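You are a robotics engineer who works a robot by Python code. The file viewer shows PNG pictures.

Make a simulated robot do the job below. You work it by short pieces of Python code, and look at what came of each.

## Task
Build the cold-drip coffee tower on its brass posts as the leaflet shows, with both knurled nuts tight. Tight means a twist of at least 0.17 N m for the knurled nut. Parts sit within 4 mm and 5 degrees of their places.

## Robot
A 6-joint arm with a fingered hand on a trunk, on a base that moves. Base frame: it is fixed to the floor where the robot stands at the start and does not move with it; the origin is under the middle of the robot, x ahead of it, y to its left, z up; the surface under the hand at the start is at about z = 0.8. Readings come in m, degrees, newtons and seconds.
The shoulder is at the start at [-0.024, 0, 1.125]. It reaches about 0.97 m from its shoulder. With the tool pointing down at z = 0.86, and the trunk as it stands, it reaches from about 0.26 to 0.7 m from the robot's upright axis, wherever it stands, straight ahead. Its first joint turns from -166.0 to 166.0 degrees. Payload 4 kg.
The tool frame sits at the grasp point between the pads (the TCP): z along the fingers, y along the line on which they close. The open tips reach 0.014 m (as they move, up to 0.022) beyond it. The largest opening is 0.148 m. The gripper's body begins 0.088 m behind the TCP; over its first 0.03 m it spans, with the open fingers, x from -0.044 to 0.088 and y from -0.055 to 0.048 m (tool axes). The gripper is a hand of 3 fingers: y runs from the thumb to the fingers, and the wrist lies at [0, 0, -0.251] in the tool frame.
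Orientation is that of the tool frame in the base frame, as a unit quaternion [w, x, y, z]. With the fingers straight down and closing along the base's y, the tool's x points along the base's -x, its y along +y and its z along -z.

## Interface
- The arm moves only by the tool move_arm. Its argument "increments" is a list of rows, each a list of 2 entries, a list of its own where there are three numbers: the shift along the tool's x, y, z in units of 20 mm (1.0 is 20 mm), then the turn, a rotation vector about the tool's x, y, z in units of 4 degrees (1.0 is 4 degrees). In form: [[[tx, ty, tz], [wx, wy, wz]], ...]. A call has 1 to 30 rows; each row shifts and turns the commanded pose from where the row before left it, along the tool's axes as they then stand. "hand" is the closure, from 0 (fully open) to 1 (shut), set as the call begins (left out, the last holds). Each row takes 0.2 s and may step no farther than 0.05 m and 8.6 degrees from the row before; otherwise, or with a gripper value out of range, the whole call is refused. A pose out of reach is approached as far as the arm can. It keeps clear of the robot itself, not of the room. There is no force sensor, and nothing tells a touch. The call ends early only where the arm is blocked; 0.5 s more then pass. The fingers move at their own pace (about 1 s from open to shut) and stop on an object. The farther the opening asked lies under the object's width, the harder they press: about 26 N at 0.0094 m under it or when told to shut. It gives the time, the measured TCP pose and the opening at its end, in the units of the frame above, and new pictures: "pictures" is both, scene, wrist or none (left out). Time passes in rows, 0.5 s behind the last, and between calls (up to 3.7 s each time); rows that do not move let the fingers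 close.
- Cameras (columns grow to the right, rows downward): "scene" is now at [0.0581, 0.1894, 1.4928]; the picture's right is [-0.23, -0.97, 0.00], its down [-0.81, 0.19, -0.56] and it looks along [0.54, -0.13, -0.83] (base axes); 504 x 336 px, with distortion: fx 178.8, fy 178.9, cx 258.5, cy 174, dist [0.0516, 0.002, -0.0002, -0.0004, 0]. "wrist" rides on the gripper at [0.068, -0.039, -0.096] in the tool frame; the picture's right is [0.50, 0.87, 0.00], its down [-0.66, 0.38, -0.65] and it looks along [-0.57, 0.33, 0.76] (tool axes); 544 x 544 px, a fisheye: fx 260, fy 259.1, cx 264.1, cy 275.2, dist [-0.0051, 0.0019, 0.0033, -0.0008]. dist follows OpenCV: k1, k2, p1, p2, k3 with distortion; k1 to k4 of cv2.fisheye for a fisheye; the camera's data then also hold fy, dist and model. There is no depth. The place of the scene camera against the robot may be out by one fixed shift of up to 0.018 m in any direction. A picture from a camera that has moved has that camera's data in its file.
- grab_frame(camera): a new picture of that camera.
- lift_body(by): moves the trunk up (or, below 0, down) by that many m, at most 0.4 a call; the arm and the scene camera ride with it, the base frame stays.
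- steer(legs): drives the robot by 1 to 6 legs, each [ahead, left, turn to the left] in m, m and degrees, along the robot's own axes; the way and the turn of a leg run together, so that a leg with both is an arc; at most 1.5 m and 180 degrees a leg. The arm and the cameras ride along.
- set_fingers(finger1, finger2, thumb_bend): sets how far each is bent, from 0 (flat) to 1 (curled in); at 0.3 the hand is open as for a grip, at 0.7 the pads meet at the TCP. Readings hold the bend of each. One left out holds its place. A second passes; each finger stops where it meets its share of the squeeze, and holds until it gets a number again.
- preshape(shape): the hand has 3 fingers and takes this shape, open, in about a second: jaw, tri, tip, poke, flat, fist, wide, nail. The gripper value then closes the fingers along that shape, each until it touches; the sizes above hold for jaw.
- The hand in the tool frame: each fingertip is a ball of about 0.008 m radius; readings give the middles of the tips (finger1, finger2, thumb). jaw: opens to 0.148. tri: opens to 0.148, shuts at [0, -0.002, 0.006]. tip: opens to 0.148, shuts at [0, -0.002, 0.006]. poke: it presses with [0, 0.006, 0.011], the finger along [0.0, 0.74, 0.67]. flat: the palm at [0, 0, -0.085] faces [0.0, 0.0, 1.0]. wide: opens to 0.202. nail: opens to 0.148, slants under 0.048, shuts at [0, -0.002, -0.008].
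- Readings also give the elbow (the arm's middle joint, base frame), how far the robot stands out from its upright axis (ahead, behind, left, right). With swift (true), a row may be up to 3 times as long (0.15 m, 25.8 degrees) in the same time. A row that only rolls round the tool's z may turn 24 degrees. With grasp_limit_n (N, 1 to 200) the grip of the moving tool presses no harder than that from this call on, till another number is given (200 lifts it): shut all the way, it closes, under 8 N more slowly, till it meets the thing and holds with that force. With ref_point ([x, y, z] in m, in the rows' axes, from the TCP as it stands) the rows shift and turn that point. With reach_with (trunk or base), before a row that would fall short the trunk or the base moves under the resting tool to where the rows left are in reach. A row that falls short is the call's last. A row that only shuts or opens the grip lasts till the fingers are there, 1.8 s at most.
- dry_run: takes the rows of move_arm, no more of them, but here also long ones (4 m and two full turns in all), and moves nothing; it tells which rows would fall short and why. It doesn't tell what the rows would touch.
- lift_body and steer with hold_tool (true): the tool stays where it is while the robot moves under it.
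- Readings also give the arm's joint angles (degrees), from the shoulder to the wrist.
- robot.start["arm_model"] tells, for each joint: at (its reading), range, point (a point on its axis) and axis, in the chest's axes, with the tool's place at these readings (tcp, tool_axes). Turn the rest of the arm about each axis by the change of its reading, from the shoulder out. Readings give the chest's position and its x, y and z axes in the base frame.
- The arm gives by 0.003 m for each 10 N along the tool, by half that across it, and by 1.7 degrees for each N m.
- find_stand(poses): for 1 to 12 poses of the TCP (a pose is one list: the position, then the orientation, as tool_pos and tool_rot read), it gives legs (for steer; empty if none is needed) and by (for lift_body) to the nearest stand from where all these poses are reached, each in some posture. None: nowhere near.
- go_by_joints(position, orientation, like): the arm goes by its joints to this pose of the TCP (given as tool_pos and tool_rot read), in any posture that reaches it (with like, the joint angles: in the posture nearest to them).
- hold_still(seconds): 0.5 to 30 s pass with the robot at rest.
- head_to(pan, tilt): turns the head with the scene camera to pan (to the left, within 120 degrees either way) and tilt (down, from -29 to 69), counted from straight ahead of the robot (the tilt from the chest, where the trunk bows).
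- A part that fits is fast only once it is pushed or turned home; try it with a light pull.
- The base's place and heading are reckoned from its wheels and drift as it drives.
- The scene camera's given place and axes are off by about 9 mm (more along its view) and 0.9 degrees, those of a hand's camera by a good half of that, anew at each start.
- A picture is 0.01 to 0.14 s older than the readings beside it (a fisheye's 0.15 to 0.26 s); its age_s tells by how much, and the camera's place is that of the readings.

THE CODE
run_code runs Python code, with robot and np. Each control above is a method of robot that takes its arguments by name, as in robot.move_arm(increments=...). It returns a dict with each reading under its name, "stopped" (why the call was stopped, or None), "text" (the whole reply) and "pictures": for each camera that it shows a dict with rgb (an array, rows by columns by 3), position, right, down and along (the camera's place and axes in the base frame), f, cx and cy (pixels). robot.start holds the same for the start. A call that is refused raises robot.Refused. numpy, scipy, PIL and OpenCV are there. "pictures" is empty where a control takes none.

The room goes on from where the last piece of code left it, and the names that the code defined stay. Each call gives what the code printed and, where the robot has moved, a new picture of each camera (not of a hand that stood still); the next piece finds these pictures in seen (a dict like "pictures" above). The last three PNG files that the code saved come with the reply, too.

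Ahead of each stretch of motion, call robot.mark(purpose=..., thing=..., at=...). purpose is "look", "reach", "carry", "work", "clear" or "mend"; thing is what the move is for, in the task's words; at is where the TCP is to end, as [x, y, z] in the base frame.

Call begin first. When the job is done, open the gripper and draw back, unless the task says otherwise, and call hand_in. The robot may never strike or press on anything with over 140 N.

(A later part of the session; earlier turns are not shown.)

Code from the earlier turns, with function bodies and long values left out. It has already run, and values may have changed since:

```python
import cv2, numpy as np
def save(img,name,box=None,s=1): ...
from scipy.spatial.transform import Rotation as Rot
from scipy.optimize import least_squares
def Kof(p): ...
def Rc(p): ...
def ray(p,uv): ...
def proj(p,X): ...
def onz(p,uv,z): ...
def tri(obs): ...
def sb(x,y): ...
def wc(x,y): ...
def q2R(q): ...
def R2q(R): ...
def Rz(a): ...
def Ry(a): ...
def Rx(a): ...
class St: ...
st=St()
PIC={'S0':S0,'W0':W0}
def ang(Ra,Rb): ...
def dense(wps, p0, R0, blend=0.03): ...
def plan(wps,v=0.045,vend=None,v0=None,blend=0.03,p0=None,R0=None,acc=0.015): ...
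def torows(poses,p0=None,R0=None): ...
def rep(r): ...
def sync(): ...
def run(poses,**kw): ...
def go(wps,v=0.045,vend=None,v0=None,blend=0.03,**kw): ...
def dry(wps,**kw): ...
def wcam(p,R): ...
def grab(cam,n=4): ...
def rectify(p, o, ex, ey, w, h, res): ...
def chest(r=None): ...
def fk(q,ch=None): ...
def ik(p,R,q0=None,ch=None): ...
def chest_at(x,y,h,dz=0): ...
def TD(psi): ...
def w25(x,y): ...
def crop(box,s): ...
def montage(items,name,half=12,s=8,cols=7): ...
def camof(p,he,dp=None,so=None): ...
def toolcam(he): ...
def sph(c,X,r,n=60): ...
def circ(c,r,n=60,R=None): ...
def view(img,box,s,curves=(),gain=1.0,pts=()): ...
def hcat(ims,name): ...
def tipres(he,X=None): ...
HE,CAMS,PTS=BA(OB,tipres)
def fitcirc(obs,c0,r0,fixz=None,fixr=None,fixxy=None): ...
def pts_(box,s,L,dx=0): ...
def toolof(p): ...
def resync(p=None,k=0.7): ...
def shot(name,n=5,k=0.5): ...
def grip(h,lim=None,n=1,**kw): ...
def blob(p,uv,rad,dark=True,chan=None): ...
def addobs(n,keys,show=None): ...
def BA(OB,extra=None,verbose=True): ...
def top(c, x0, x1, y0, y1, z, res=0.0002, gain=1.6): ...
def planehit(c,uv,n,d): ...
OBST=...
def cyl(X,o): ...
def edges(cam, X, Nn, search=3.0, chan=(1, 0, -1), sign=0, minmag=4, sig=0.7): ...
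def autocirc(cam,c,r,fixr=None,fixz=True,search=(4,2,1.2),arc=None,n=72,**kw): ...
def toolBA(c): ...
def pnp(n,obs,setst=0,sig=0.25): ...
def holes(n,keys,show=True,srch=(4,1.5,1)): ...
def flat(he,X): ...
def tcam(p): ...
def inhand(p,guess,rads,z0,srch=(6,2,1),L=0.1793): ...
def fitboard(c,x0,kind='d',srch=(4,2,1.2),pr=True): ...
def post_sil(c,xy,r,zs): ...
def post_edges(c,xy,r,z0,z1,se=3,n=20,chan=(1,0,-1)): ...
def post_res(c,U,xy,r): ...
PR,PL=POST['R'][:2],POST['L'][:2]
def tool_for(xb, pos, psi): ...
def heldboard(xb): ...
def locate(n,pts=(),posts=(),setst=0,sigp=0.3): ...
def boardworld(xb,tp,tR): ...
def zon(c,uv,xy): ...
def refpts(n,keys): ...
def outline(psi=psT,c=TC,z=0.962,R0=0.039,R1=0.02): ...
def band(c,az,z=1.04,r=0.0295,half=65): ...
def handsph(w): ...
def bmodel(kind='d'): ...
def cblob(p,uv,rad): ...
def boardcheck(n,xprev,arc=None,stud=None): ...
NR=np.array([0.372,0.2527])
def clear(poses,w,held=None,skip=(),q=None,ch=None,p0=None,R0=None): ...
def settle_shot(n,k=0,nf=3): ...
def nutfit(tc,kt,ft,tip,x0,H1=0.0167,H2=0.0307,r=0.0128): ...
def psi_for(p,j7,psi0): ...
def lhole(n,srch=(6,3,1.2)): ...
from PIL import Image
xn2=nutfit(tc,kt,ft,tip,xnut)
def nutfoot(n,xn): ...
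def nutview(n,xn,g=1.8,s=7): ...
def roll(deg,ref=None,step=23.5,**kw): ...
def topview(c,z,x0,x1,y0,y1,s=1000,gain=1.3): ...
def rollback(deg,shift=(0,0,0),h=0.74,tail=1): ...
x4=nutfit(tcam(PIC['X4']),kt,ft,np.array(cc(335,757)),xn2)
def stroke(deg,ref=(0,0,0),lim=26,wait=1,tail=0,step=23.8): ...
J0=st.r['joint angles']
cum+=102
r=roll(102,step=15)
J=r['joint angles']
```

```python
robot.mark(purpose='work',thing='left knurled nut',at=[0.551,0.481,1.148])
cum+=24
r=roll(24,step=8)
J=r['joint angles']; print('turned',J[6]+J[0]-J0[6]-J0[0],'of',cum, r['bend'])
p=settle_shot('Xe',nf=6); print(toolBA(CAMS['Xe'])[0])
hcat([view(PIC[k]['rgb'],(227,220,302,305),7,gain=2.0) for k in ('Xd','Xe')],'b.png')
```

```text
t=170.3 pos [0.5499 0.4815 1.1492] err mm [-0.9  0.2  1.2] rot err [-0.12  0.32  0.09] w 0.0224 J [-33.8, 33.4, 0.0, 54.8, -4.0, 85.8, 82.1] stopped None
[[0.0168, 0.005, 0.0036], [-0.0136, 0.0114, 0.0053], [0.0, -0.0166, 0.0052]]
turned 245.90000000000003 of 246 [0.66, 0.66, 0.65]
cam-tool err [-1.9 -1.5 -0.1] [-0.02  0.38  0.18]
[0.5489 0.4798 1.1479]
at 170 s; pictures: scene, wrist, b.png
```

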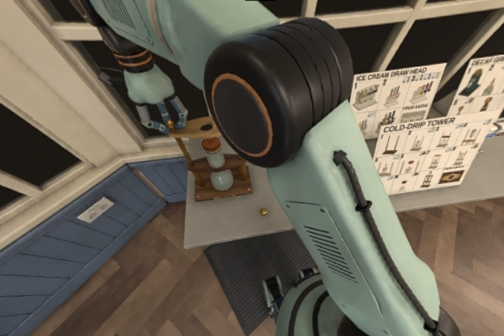

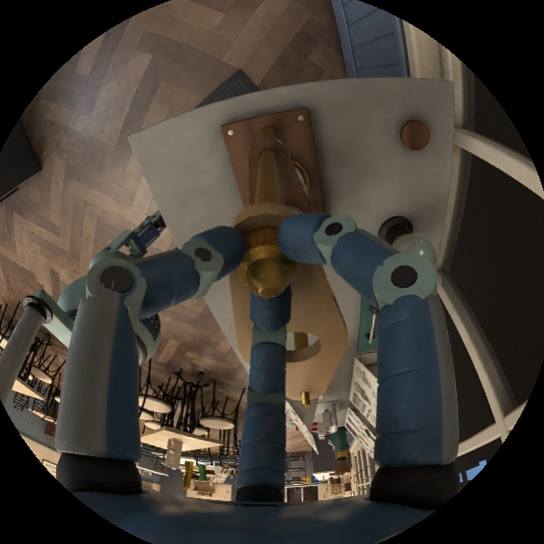

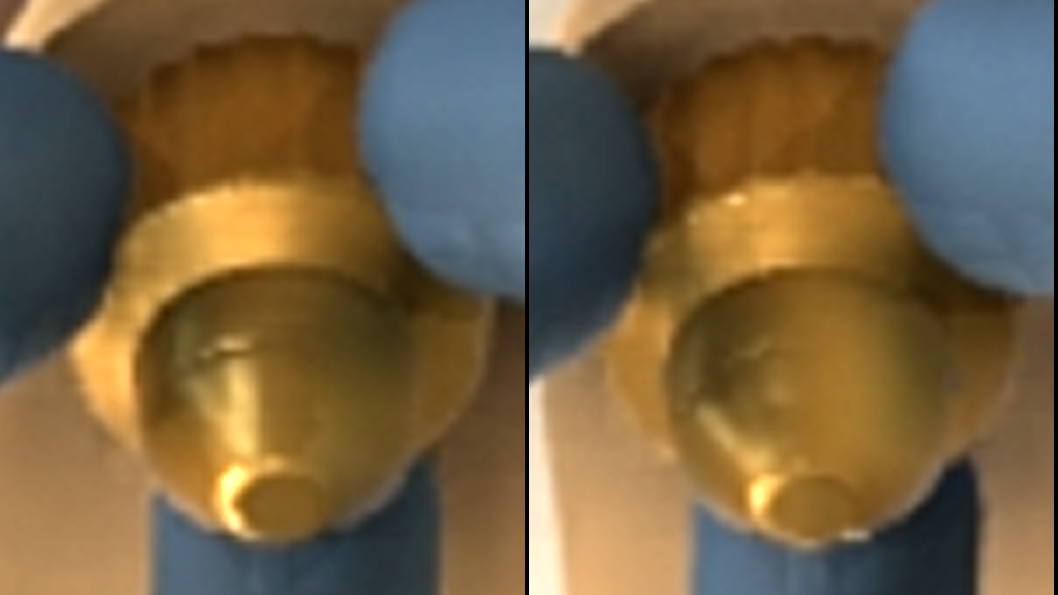

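```python
def unwrap(n,x,a0=-75,a1=75,z0=-0.002,z1=0.02,gain=3):
    p=PIC[n]; tc=tcam(p); az=np.degrees(np.arctan2(*(tc['position'][:2]-x[:2])[::-1]))
    A=np.radians(az+np.linspace(a0,a1,900)); Zs=np.linspace(z1,z0,200)
    X=np.stack([x[0]+0.0128*np.cos(A)[None]+0*Zs[:,None],x[1]+0.0128*np.sin(A)[None]+0*Zs[:,None],x[2]+Zs[:,None]+0*A[None]],-1)
    U=proj(tc,X.reshape(-1,3)).reshape(200,900,2).astype(np.float32)
    return np.clip(cv2.remap(p['rgb'].astype(np.float32),U[...,0],U[...,1],cv2.INTER_CUBIC)*gain,0,255).astype(np.uint8)
cc=crop((227,220,302,305),7)
xd=nutfit(tcam(PIC['Xd']),[cc(*a) for a in [(265,180),(190,193),(340,185),(72,350),(488,330),(100,415),(450,425)]],[cc(*a) for a in [(280,38),(200,48),(350,42)]],np.array(cc(277,503)),x4)
Image.fromarray(np.vstack([unwrap('Xd',xd),unwrap('Xe',xd+[0,0,0])])).save('a.png')
for l in st.log[-16:]:
    R=q2R(l['tool_rot']); J=l['joint angles']; psi=np.degrees(np.arctan2(R[1,1],R[0,1])); print(l['time_s'],round(psi,2),J[0],J[4],J[6],round((psi+J[0]+J[6]+180)%360-180,2))
```

```text
nut foot [  1.2   2.2 -17.1] [ 0.2 -0.1 -0.1 -0.3 -0.5 -0.2 -0.1  0.7 -0.  -0.4  0.1  0.5]
128.7 -162.59 -33.6 -3.9 -163.9 -0.09
129.5 -162.59 -33.5 -3.9 -163.9 0.01
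130.1 -162.75 -33.5 -3.9 -163.9 -0.15
133.3 -124.66 -33.7 -4.1 158.1 -0.26
133.8 -124.66 -33.7 -4.1 158.1 -0.26
137.4 -162.59 -33.6 -4.1 -163.8 0.01
141.5 -129.01 -33.6 -4.0 162.4 -0.21
145.6 -162.43 -33.7 -4.1 -164.0 -0.13
149.4 -40.71 -33.9 -4.3 74.6 -0.01
151.1 -128.9 -33.7 -4.2 162.5 -0.1
155.3 -162.69 -33.7 -4.1 -163.8 -0.19
160.0 -128.9 -33.8 -4.2 162.5 -0.2
164.2 -162.69 -33.8 -4.1 -163.8 -0.29
167.3 77.26 -33.8 -4.4 -43.5 -0.04
169.3 -24.5 -33.8 -4.3 58.3 0.0
170.3 -48.42 -33.8 -4.0 82.1 -0.12
at 170 s; pictures: a.png
```

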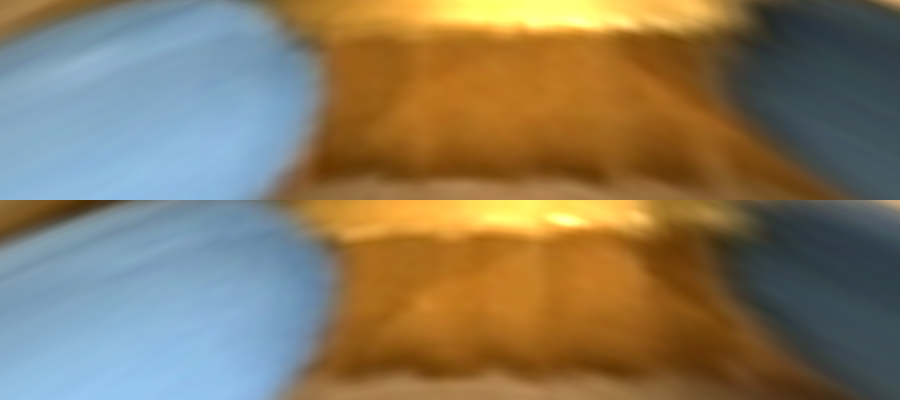

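```python
robot.mark(purpose='work',thing='left knurled nut',at=[0.551,0.481,1.148])
cum+=7
r=roll(7,step=3.6)
J=r['joint angles']; print('turned',J[6]+J[0]-J0[6]-J0[0],'of',cum, r['bend'])
p=settle_shot('Xf',nf=6); print(toolBA(CAMS['Xf'])[0])
hcat([view(PIC[k]['rgb'],(227,220,302,305),7,gain=2.0) for k in ('Xe','Xf')],'b.png')
Image.fromarray(np.vstack([unwrap(k,xd,z0=-0.004) for k in ('Xd','Xe','Xf')])).save('a.png')
```

```text
t=171.2 pos [0.5504 0.4825 1.1478] err mm [-0.4  1.2 -0.2] rot err [0.04 0.25 0.53] w 0.0217 J [-33.7, 33.4, 0.0, 54.7, -4.0, 85.7, 88.6] stopped None
[[0.016, 0.0042, 0.0041], [-0.0136, 0.0114, 0.0053], [0.0, -0.0166, 0.0052]]
turned 252.5 of 253 [0.66, 0.65, 0.65]
cam-tool err [-1.6  0.4  0.2] [0.23 0.17 0.53]
[0.5492 0.4817 1.1482]
at 171 s; pictures: scene, wrist, b.png, a.png
```

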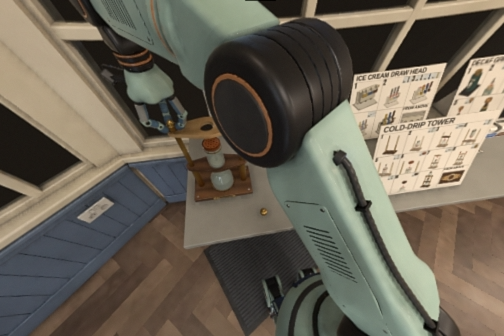

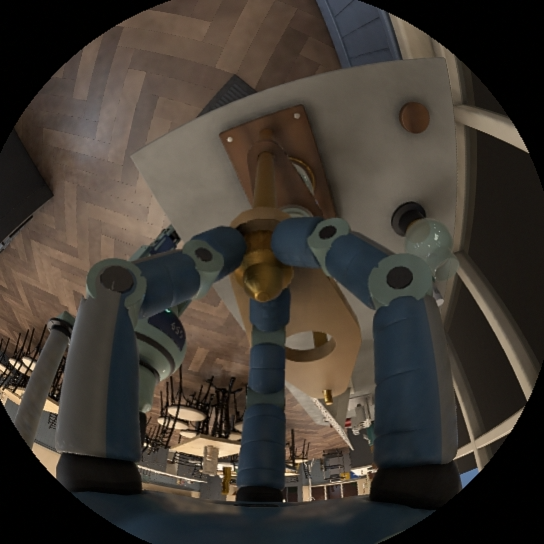

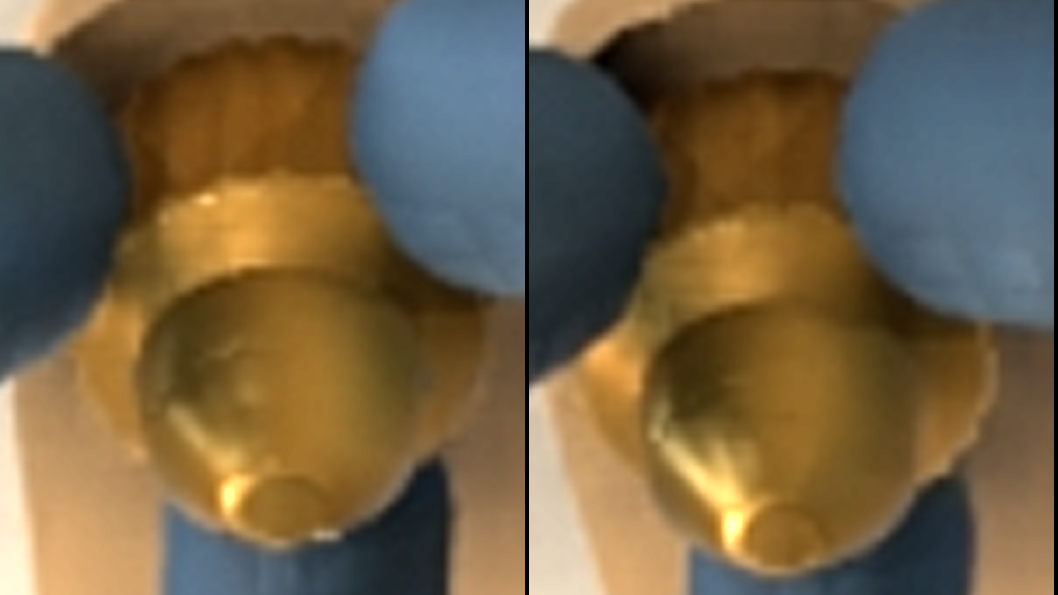

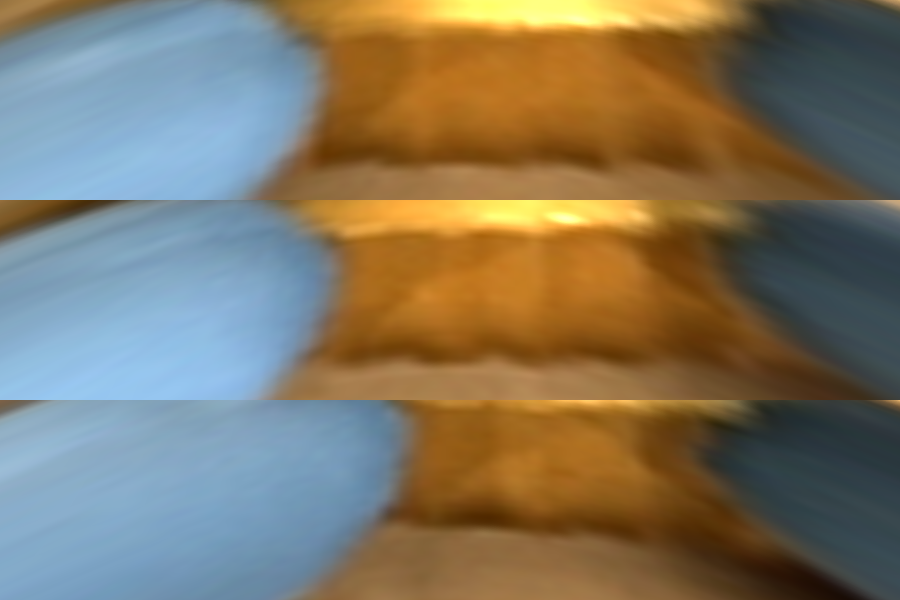

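```python
robot.mark(purpose='clear',thing='left knurled nut',at=[0.551,0.481,1.149])
r=grip(0.66,n=1)
J=r['joint angles']; print('turned',J[6]+J[0]-J0[6]-J0[0],'of',cum)
p=settle_shot('Xg',nf=4); print(toolBA(CAMS['Xg'])[0])
view(p['rgb'],(212,195,312,315),7,gain=2.0).save('a.png')
```

```text
t=172.3 pos [0.551  0.4806 1.1494] err mm [ 0.2 -0.7  1.4] rot err [0.18 0.18 0.06] w 0.0521 J [-33.7, 33.2, 0.0, 54.9, -4.1, 85.6, 89.0] stopped None
[0.56, 0.57, 0.56] [[0.0291, 0.017, 0.0061], [-0.0285, 0.017, 0.006], [0.0007, -0.034, 0.0059]]
turned 252.90000000000003 of 253
cam-tool err [-0.7 -1.4  1.4] [0.23 0.08 0.21]
[0.5501 0.4799 1.1494]
at 172 s; pictures: scene, wrist, a.png
```

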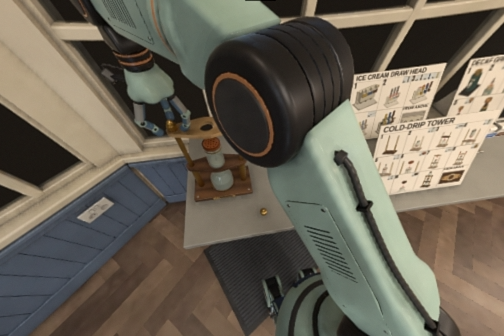

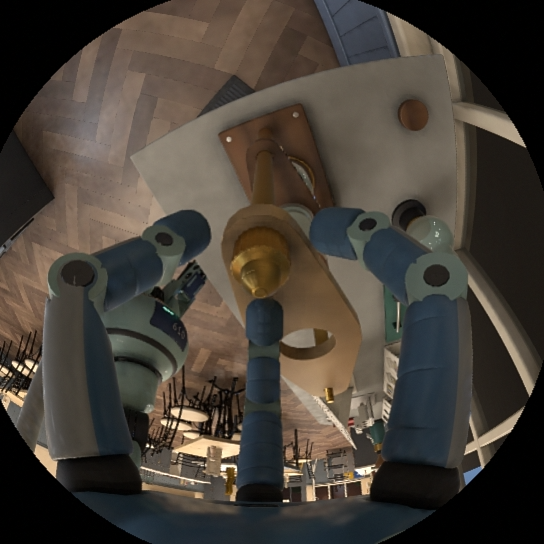

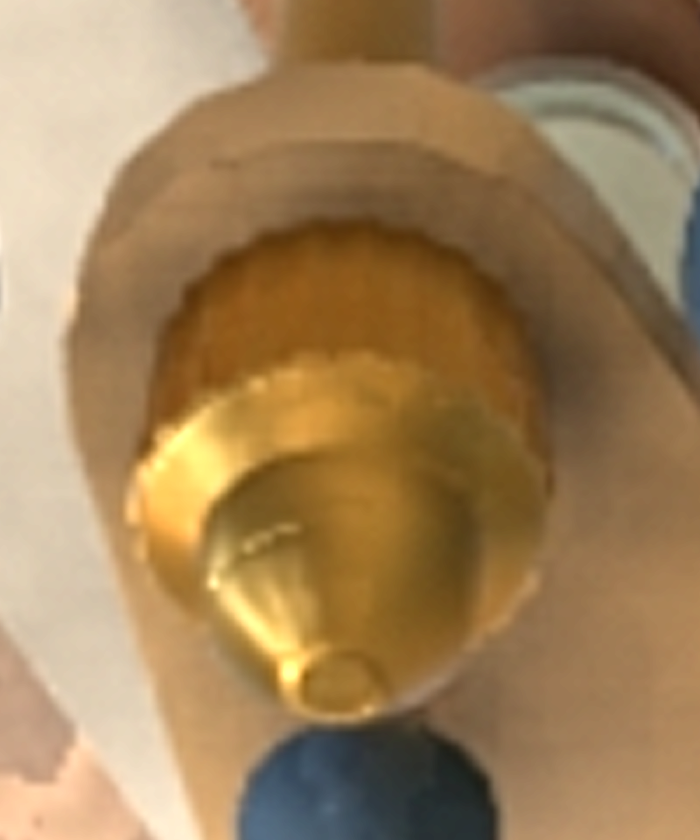

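```python
robot.mark(purpose='work',thing='left knurled nut',at=[0.551,0.481,1.148])
J0=st.r['joint angles']; cum=36
r=stroke(36,(0,0,0),wait=3,tail=1,step=7.3)
J=r['joint angles']; print('turned',J[6]+J[0]-J0[6]-J0[0],'of',cum, r['bend'])
p=settle_shot('Xh',nf=6); print(toolBA(CAMS['Xh'])[0])
hcat([view(PIC[k]['rgb'],(227,220,302,305),7,gain=2.0) for k in ('Xf','Xh')],'b.png')
```

```text
t=176.0 pos [0.5532 0.4806 1.1481] err mm [ 2.4 -0.7  0.1] rot err [-0.11  0.23  0.02] w 0.0222 J [-33.7, 33.6, 0.0, 54.5, -4.2, 85.8, 125.1] stopped None
[[0.0151, 0.0027, 0.0037], [-0.0102, 0.0151, 0.0056], [-0.0002, -0.018, 0.0049]]
turned 36.099999999999994 of 36 [0.67, 0.66, 0.63]
cam-tool err [ 0.2 -1.6  0.9] [-0.01  0.16  0.14]
[0.551  0.4797 1.1489]
at 176 s; pictures: scene, wrist, b.png
```

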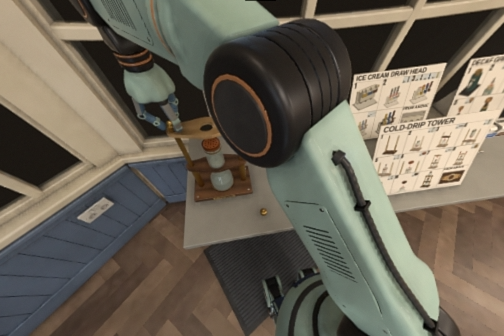

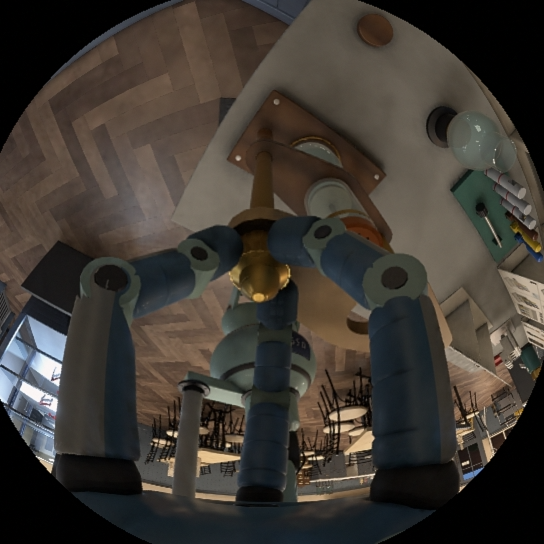

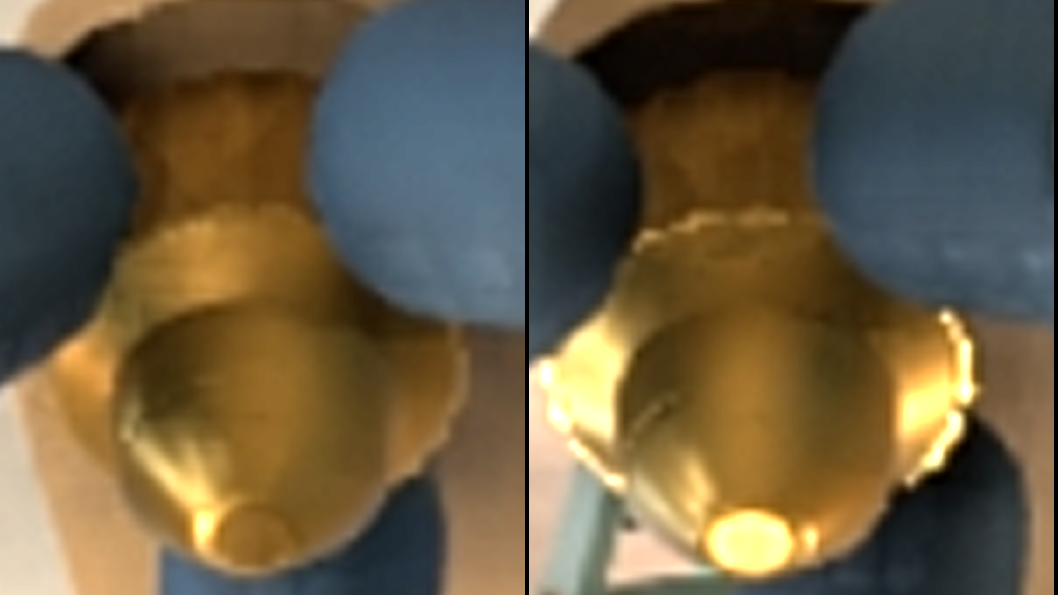

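```python
robot.mark(purpose='clear',thing='left knurled nut',at=[0.551,0.481,1.149])
r=grip(0.66,n=2)
J=r['joint angles']; print('turned',J[6]+J[0]-J0[6]-J0[0],'of',cum)
p=settle_shot('Xi',nf=6); print(toolBA(CAMS['Xi'])[0])
def springback(a,b):
    A,B=[cv2.cvtColor(PIC[k]['rgb'],cv2.COLOR_RGB2GRAY) for k in (a,b)]
    A=cv2.normalize(A,None,0,255,cv2.NORM_MINMAX); B=np.clip(B*(A.mean()/B.mean()),0,255).astype(np.uint8)
    m=np.zeros_like(A); cv2.circle(m,(264,275),265,255,-1); m[470:]=0
    hand=np.zeros_like(A); cv2.polylines(hand,[np.array([[95,470],[95,270],[200,240],[264,255],[340,230],[430,275],[420,470]])],False,255,100); cv2.line(hand,(266,250),(262,500),255,80); m[hand>0]=0
    P=cv2.goodFeaturesToTrack(A,400,0.01,6,mask=m); Q,s,e=cv2.calcOpticalFlowPyrLK(A,B,P,None,winSize=(15,15),maxLevel=1)
    P,Q=P[s[:,0]>0,0],Q[s[:,0]>0,0]; tc=tcam(PIC[a]); u,v=ray(tc,P),ray(tc,Q)
    far=u[:,2]>-0.55
    for sel,nm in ((far,'far'),(~far,'near')):
        s=least_squares(lambda w:((Rot.from_rotvec(w).apply(v[sel])-u[sel])*260).ravel(),np.zeros(3),loss='cauchy',f_scale=0.2)
        print(nm,sel.sum(),'hand turned (ahead,left,up) deg',np.degrees(s.x).round(2),'med res',np.median(np.abs(s.fun)).round(2))
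springback('Xh','Xi'); springback('Xf','Xg')
view(p['rgb'],(212,195,312,315),7,gain=2.0).save('a.png')
```

```text
t=177.4 pos [0.5502 0.4811 1.1492] err mm [-0.6 -0.2  1.2] rot err [-0.11  0.35 -0.21] w 0.0506 J [-33.8, 33.4, 0.0, 54.5, -4.2, 85.8, 125.4] stopped None
[0.56, 0.56, 0.56] [[0.0296, 0.0167, 0.0059], [-0.0292, 0.0174, 0.0049], [-0.0001, -0.0329, 0.0062]]
turned 36.30000000000001 of 36
cam-tool err [-0.9 -0.1  0.9] [ 0.12  0.11 -0.02]
[0.5499 0.4812 1.1489]
far 219 hand turned (ahead,left,up) deg [-0.04 -0.03 -0.64] med res 0.07
near 49 hand turned (ahead,left,up) deg [-0.1  -0.07 -0.68] med res 0.11
far 170 hand turned (ahead,left,up) deg [ 0.07 -0.08 -0.69] med res 0.08
near 42 hand turned (ahead,left,up) deg [ 0.05 -0.28 -0.75] med res 0.24
at 177 s; pictures: scene, wrist, a.png
```

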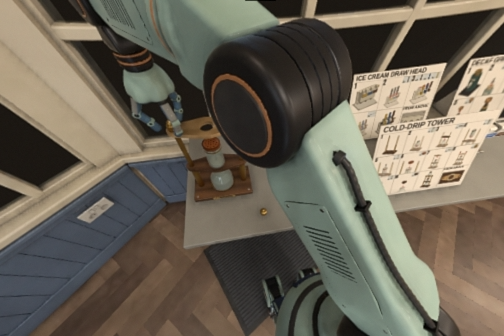

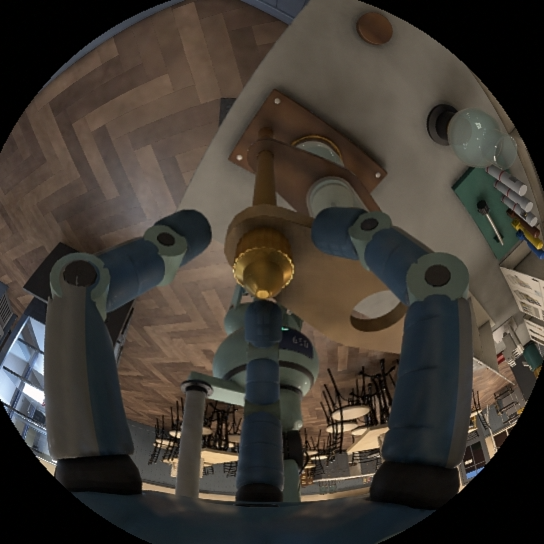

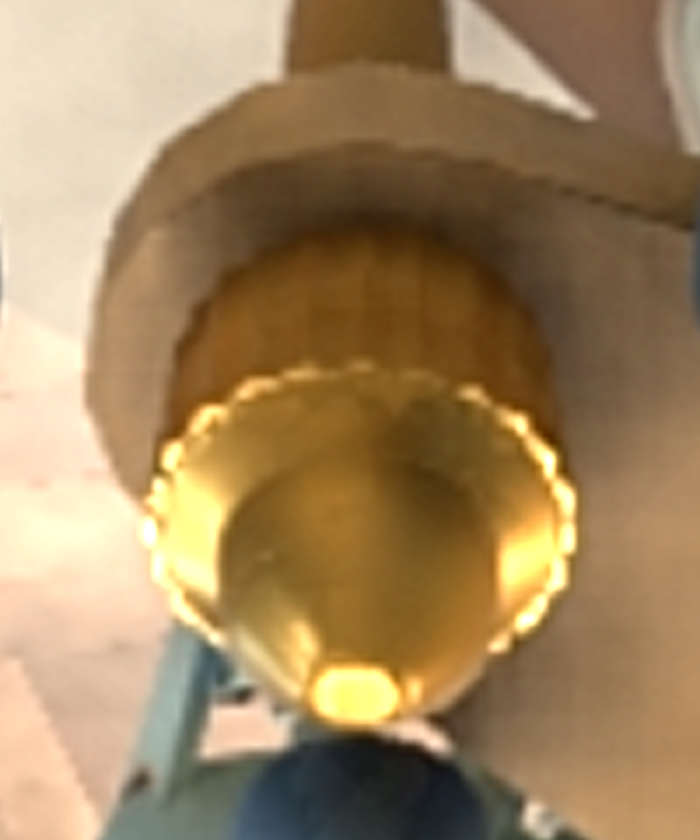

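```python
OBST['nutL']=(PL.copy(),1.13,1.163,0.013)
print(NR, st.p, np.degrees(np.arctan2(st.R[1,1],st.R[0,1])))
for j7 in (-100,-60,-20,0,40):
    ps=psi_for([NR[0],NR[1],0.8163],j7,-j7+0); q,e=ik(np.array([NR[0],NR[1],0.8163]),TD(ps),[0,30,0,120,0,20,j7]); print(j7,round(ps,1),q.round(1),round(e,1))
ps=psi_for([PR[0],PR[1],1.16],-163,170); q,e=ik(np.array([PR[0],PR[1],1.16]),TD(ps),[0,30,0,60,0,80,-163]); print(round(ps,1),q.round(1),e)
```

```text
[0.372  0.2527] [0.5508 0.4813 1.148 ] -91.50793368117925
-100 125.5 [ -15.1   30.     0.   132.3  -10.9   10.6 -100. ] 0.0
-60 85.5 [-15.2  30.    0.  132.3 -10.9  10.6 -60. ] 0.0
-20 45.5 [-15.2  30.    0.  132.2 -10.9  10.6 -20. ] 0.0
0 25.5 [-15.1  30.    0.  132.2 -10.9  10.6   0. ] 0.0
40 -14.5 [-15.1  30.    0.  132.2 -10.8  10.6  40. ] 0.0
180.2 [ -17.    16.1    0.    80.    -2.3   76.6 -163. ] 1.2653125473586577e-13
at 177 s; pictures: none, as the robot has not moved
```

```python
psN=47.0
wps=[(st.p+[0,0,0.045],TD(-82)),((0.45,0.40,1.20),TD(-45)),((0.385,0.29,1.03),TD(5)),((NR[0],NR[1],0.93),TD(35)),((NR[0],NR[1],0.862),TD(psN))]
ps=plan(wps,v=0.046,vend=0.012,v0=0.015,blend=0.03)
clear(ps,0.051)
print(robot.dry_run(increments=torows(ps+[(np.array([NR[0],NR[1],0.8163]),TD(psN))]))['text'])
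```

```text
20 rows; clear {'postL': (0.015, 0, 23), 'top': (0.01, 0, 23), 'nutL': (0.009, 0, 23)} ik 0.0 qend [-15.  22.   0. 133.  -7.  17. -25.] J7 -25.0 122.0 J6min 17.0
every row is in reach
fingertips at the last pose, as now bent (base frame): [[0.362, 0.285, 0.812], [0.404, 0.246, 0.813], [0.349, 0.229, 0.812]]
at 177 s; pictures: scene, wrist
```

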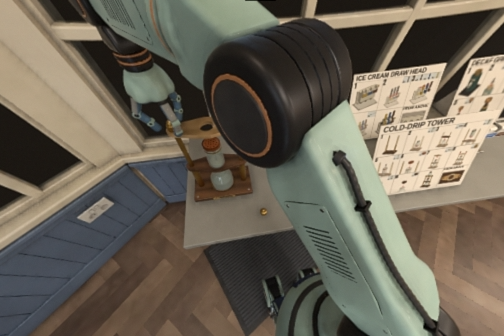

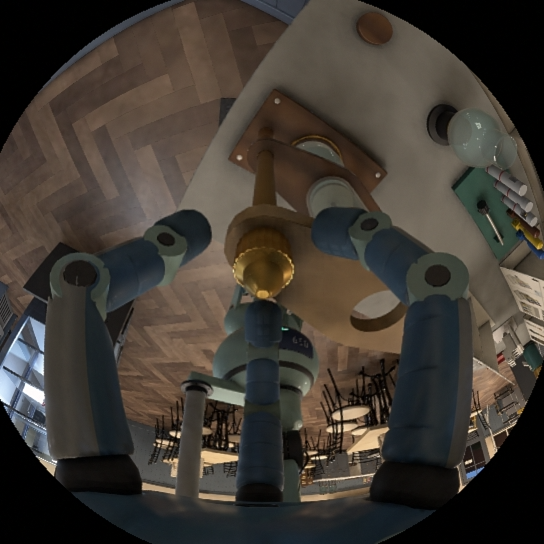

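```python
wps[0]=(st.p+[0,0,0.06],TD(-82))
ps=plan(wps,v=0.046,vend=0.010,v0=0.015,blend=0.025)
clear(ps,0.051)
robot.mark(purpose='reach',thing='right knurled nut',at=[NR[0],NR[1],0.862])
r=run(ps+[ps[-1]])
p=settle_shot('Y0')
c=CAMS['Y0']; print(toolBA(c)[0])
u=proj(c,np.r_[NR,0.815]); print(u)
box=(int(u[0])-40,int(u[1])-45,int(u[0])+40,int(u[1])+45); print(box)
view(p['rgb'],box,9,gain=1.5,curves=[proj(c,circ(np.r_[NR,0.7995],0.0128)),proj(c,circ(np.r_[NR,0.7995+0.0167],0.0128)),proj(c,np.r_[NR,0.7995+0.0307])]).save('a.png')
```

```text
20 rows; clear {'postL': (0.015, 0, 23), 'top': (0.012, 0, 23), 'nutL': (0.009, 0, 23)} ik 0.0 qend [-15.  22.   0. 133.  -7.  17. -25.] J7 -25.0 122.0 J6min 17.0
t=181.9 pos [0.3703 0.2525 0.863 ] err mm [-1.7 -0.2  1. ] rot err [0.26 0.02 0.18] w 0.0508 J [-15.4, 22.4, 0.0, 133.0, -6.3, 17.4, -26.0] stopped None
cam-tool err [-2.1 -0.  -0.3] [0.14 0.13 0.14]
[0.3699 0.2527 0.8617]
[263.8689 222.8316]
(223, 177, 303, 267)
at 182 s; pictures: scene, wrist, a.png
```

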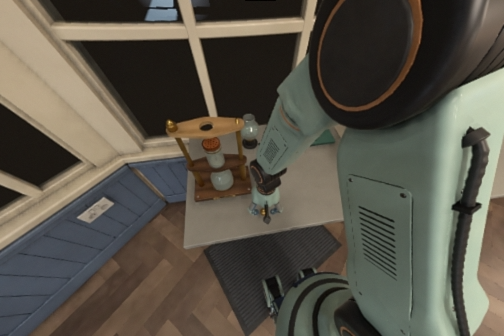

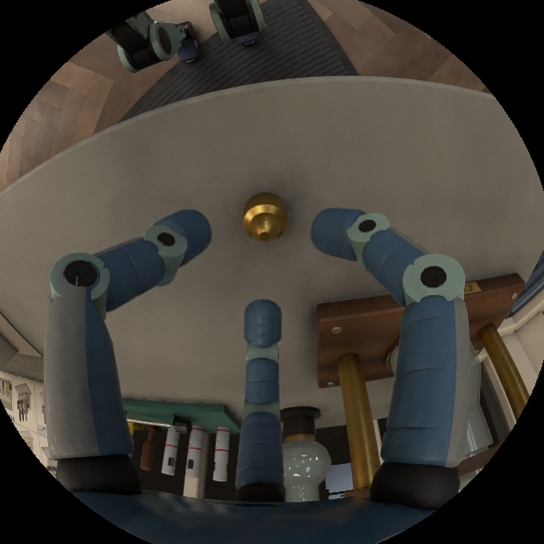

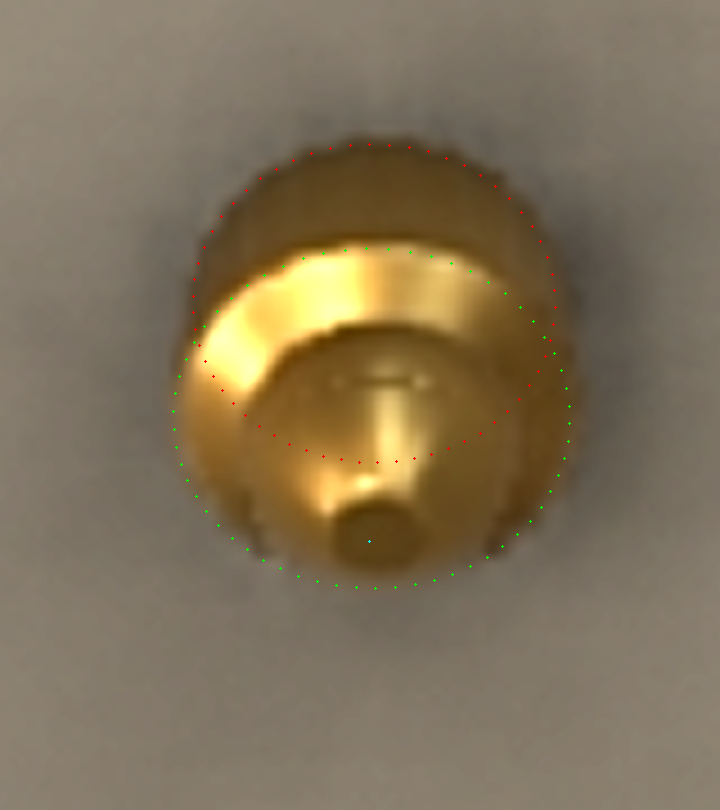

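```python
robot.mark(purpose='reach',thing='right knurled nut',at=[0.3716,0.2534,0.8163])
d=np.array([0.0017,0.0007,0])
r=go([(st.p+d+[0,0,-0.015],st.R),(st.p+d+[0,0,-0.0452],st.R)],v=0.018,vend=0.004,v0=0.012,blend=0.005)
p=settle_shot('Y1'); c=CAMS['Y1']; print(toolBA(c)[0])
nutview('Y1',np.array([0,0,-0.0165])).save('a.png')
```

```text
t=182.9 pos [0.3721 0.2544 0.8161] err mm [-1.6  1.  -0.7] rot err [ 0.04  0.11 -0.07] w 0.0508 J [-15.3, 30.1, 0.0, 131.7, -9.9, 11.0, -22.3] stopped None
cam-tool err [-2.2  0.7 -0.1] [0.01 0.16 0.13]
[0.3715 0.254  0.8167]
at 183 s; pictures: scene, wrist, a.png
```

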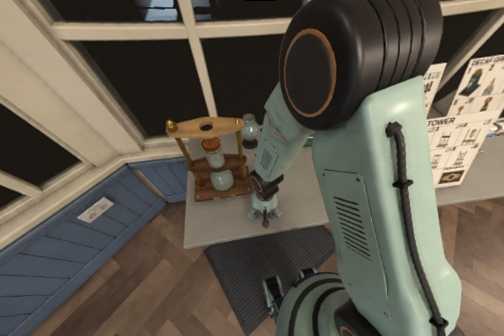

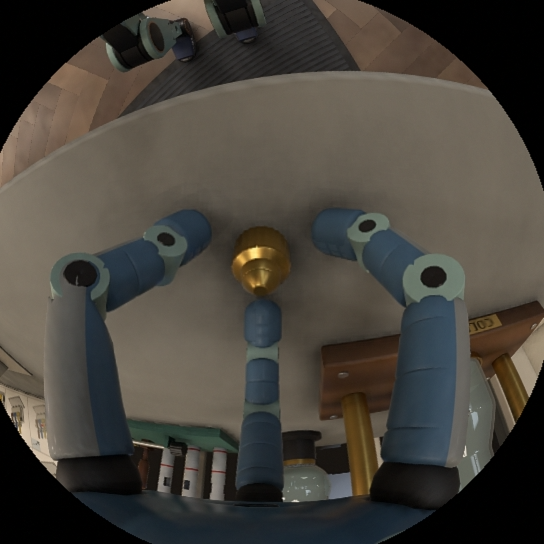

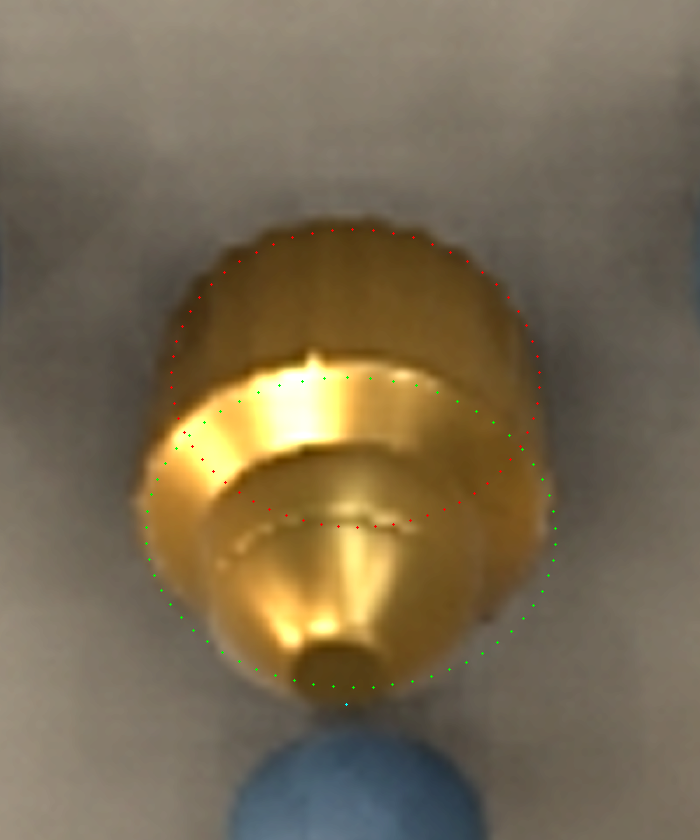

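```python
r=grip(1.0,26,n=2)
p=settle_shot('Y2'); c=CAMS['Y2']; print(toolBA(c)[0])
nutview('Y2',xn2).save('a.png')
psB=180.5
wps=[(st.p+[0,0,0.05],TD(psN+3)),((0.385,0.26,1.02),TD(95)),((0.42,0.272,1.16),TD(135)),((0.49,0.29,1.205),TD(165)),((PR[0],PR[1],1.195),TD(psB)),((PR[0],PR[1],1.172),TD(psB))]
ps=plan(wps,v=0.046,vend=0.006,v0=0.012,blend=0.02)
clear(ps,0.022,held=np.array([[0,0,0.004,0.0128],[0,0,0.008,0.011]]))
print(robot.dry_run(increments=torows(ps))['text'])
```

```text
t=184.9 pos [0.3718 0.2542 0.8164] err mm [-1.9  0.8 -0.4] rot err [ 0.15  0.06 -0.07] w 0.0225 J [-15.3, 30.0, 0.0, 131.8, -10.0, 11.0, -22.3] stopped None
[0.66, 0.65, 0.64] [[0.0142, 0.0075, 0.0048], [-0.0154, 0.0099, 0.0053], [-0.0007, -0.0168, 0.0045]]
cam-tool err [-2.5  0.5  0.2] [0.01 0.13 0.13]
[0.3712 0.2538 0.817 ]
21 rows; clear {'postR': (0.007, 20, 45), 'top': (0.022, 20, 45)} ik 0.0 qend [ -17.   16.    0.   78.   -2.   78. -163.] J7 -163.0 -25.0 J6min 13.0
every row is in reach
fingertips at the last pose, as now bent (base frame): [[0.529, 0.286, 1.169], [0.526, 0.316, 1.169], [0.553, 0.3, 1.169]]
at 185 s; pictures: scene, wrist, a.png
```

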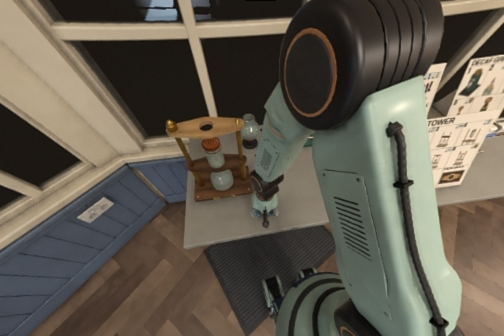

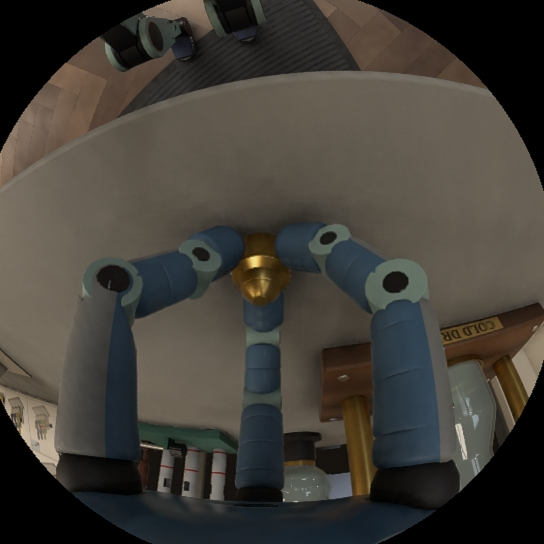

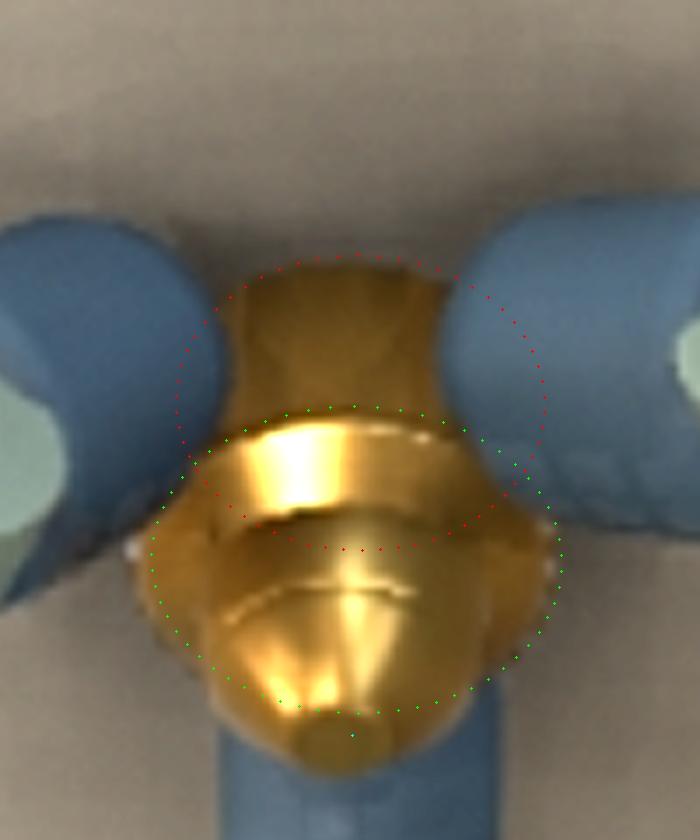

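```python
robot.mark(purpose='carry',thing='right knurled nut',at=[PR[0],PR[1],1.172])
r=run(ps+[ps[-1]])
p=settle_shot('Y3'); c=CAMS['Y3']; tp,tR=toolBA(c); print(tp); U,hc=lhole('Y3')
tc=tcam(p)
view(p['rgb'],(222,205,302,315),9,gain=1.8,curves=[proj(tc,circ(xn2,0.0128)),proj(tc,circ(xn2+[0,0,0.0167],0.0128)),proj(c,circ(np.r_[PR,1.131],0.004,24)),proj(c,circ(np.r_[PR,1.145],0.004,24))]).save('a.png')
```

```text
t=189.6 pos [0.5381 0.3    1.1731] err mm [ 1.3 -0.4  1.1] rot err [-0.16 -0.   -0.18] w 0.0226 J [-16.9, 16.2, 0.0, 77.7, -2.3, 78.8, -163.3] stopped None
cam-tool err [-1.4 -1.6  1.2] [-0.17  0.01 -0.01]
[0.5354 0.2988 1.1733]
mid hole (array([0.5426, 0.3903, 1.131 ]), 0.0209, 0.17) (array([0.5429, 0.3891, 1.1319]), 0.0209, 0.13)
at 190 s; pictures: scene, wrist, a.png
```

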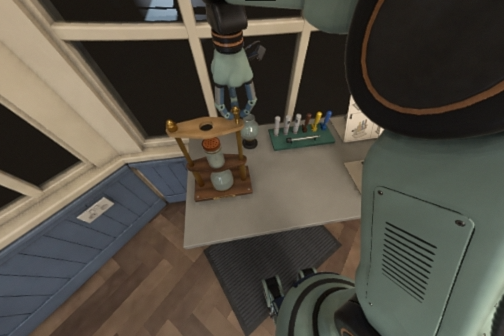

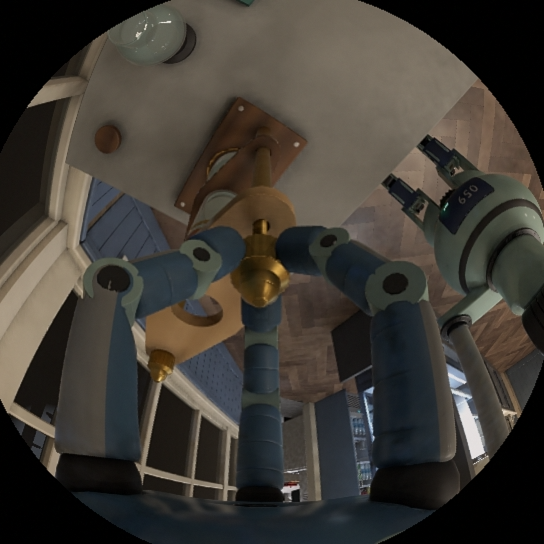

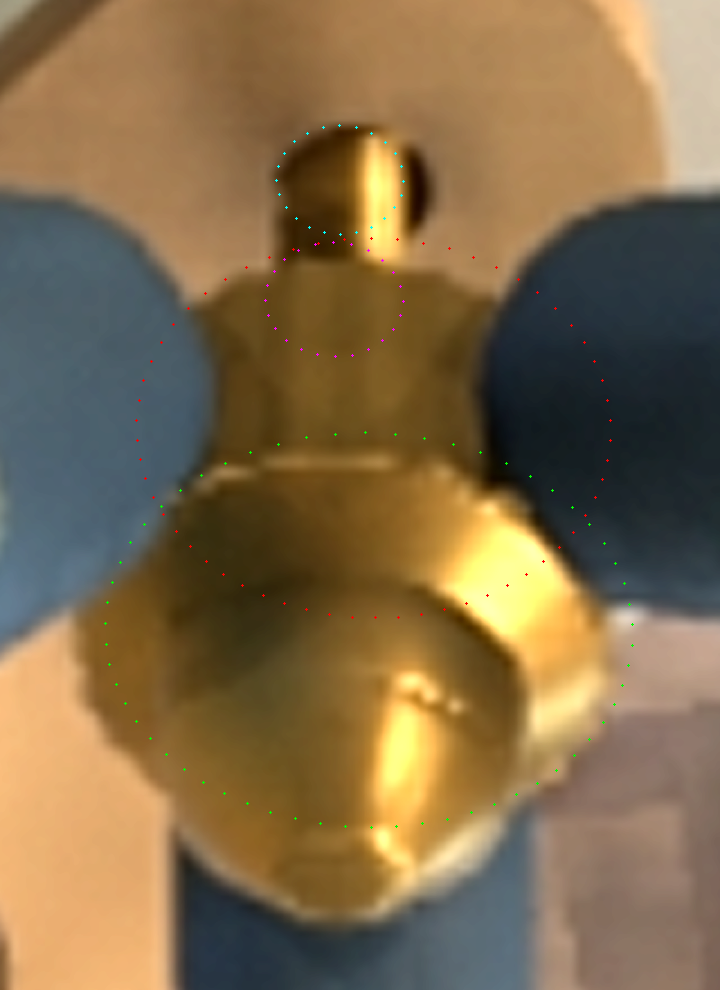

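```python
cc=crop((222,205,302,315),9)
ft=[cc(*a) for a in [(345,259),(250,275),(440,272),(205,300),(490,298)]]
kt=[cc(*a) for a in [(340,458),(225,470),(450,470),(510,497),(72,660),(610,650),(100,738),(570,775),(140,785)]]
xr=nutfit(tc,kt,ft,np.array(cc(340,882)),xn2)
# stud: shift of its outline against the overlay (px in crop): +6 right, 0 down
s0=proj(c,np.r_[PR,1.131])+np.array([6,0])/9
studR=onz(c,s0,1.131)[:2]; print(studR, nutfoot('Y3',xr), studR-nutfoot('Y3',xr)[:2])
view(p['rgb'],(222,205,302,315),9,gain=1.8,curves=[proj(tc,circ(xr,0.0128)),proj(tc,circ(xr+[0,0,0.0167],0.0128)),proj(c,circ(np.r_[studR,1.131],0.004,24)),proj(c,circ(np.r_[studR,1.145],0.004,24))]).save('a.png')
```

```text
nut foot [ -0.2  -1.2 -13.1] [ 0.1 -0.6 -0.5 -0.5 -0.5  0.2 -0.3 -0.7 -0.4  0.3  0.2  0.1  0.5  0.5 -0.4  0.6]
[0.5365 0.3002] [0.5356 0.2999 1.1601] [0.0009 0.0002]
at 190 s; pictures: a.png
```

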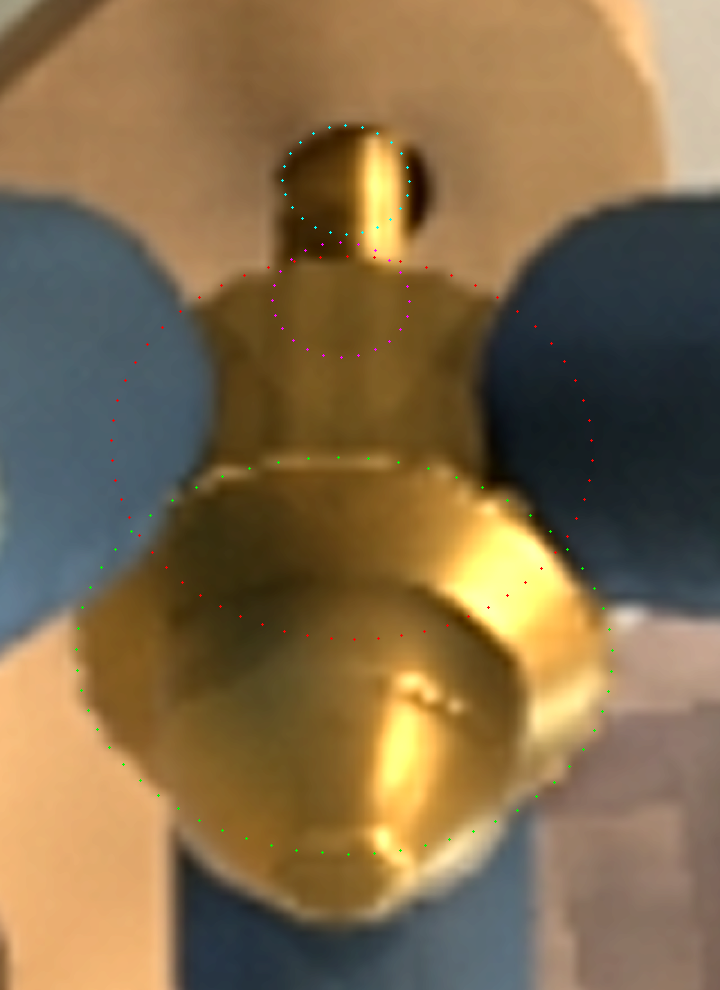

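```python
robot.mark(purpose='carry',thing='right knurled nut',at=[0.5381,0.2998,1.155])
d=np.array([0.0013,-0.0005,0])
r=go([(st.p+d+[0,0,-0.006],st.R),(st.p+d+[0,0,-0.018],st.R)],v=0.005,vend=0.003,v0=0.005,blend=0.001)
p=settle_shot('Y4'); c=CAMS['Y4']; tp,tR=toolBA(c); print(tp,nutfoot('Y4',xr)); U,hc=lhole('Y4')
nutview('Y4',xr).save('a.png'); print(r['fingertips'])
```

```text
t=190.6 pos [0.5375 0.3001 1.1555] err mm [-0.6  0.2  1.5] rot err [-0.08 -0.08 -0.18] w 0.0226 J [-16.8, 16.5, 0.0, 80.1, -2.3, 76.1, -163.2] stopped None
cam-tool err [-1.  -0.9  1.8] [-0.16 -0.06 -0.16]
[0.5371 0.299  1.1558] [0.5373 0.3002 1.1427]
mid hole (array([0.5446, 0.3871, 1.131 ]), 0.0209, 0.53) (array([0.5438, 0.3907, 1.1282]), 0.0209, 0.13)
[[0.0132, 0.0079, 0.0059], [-0.0162, 0.0091, 0.0051], [-0.0007, -0.0168, 0.0045]]
at 191 s; pictures: scene, wrist, a.png
```

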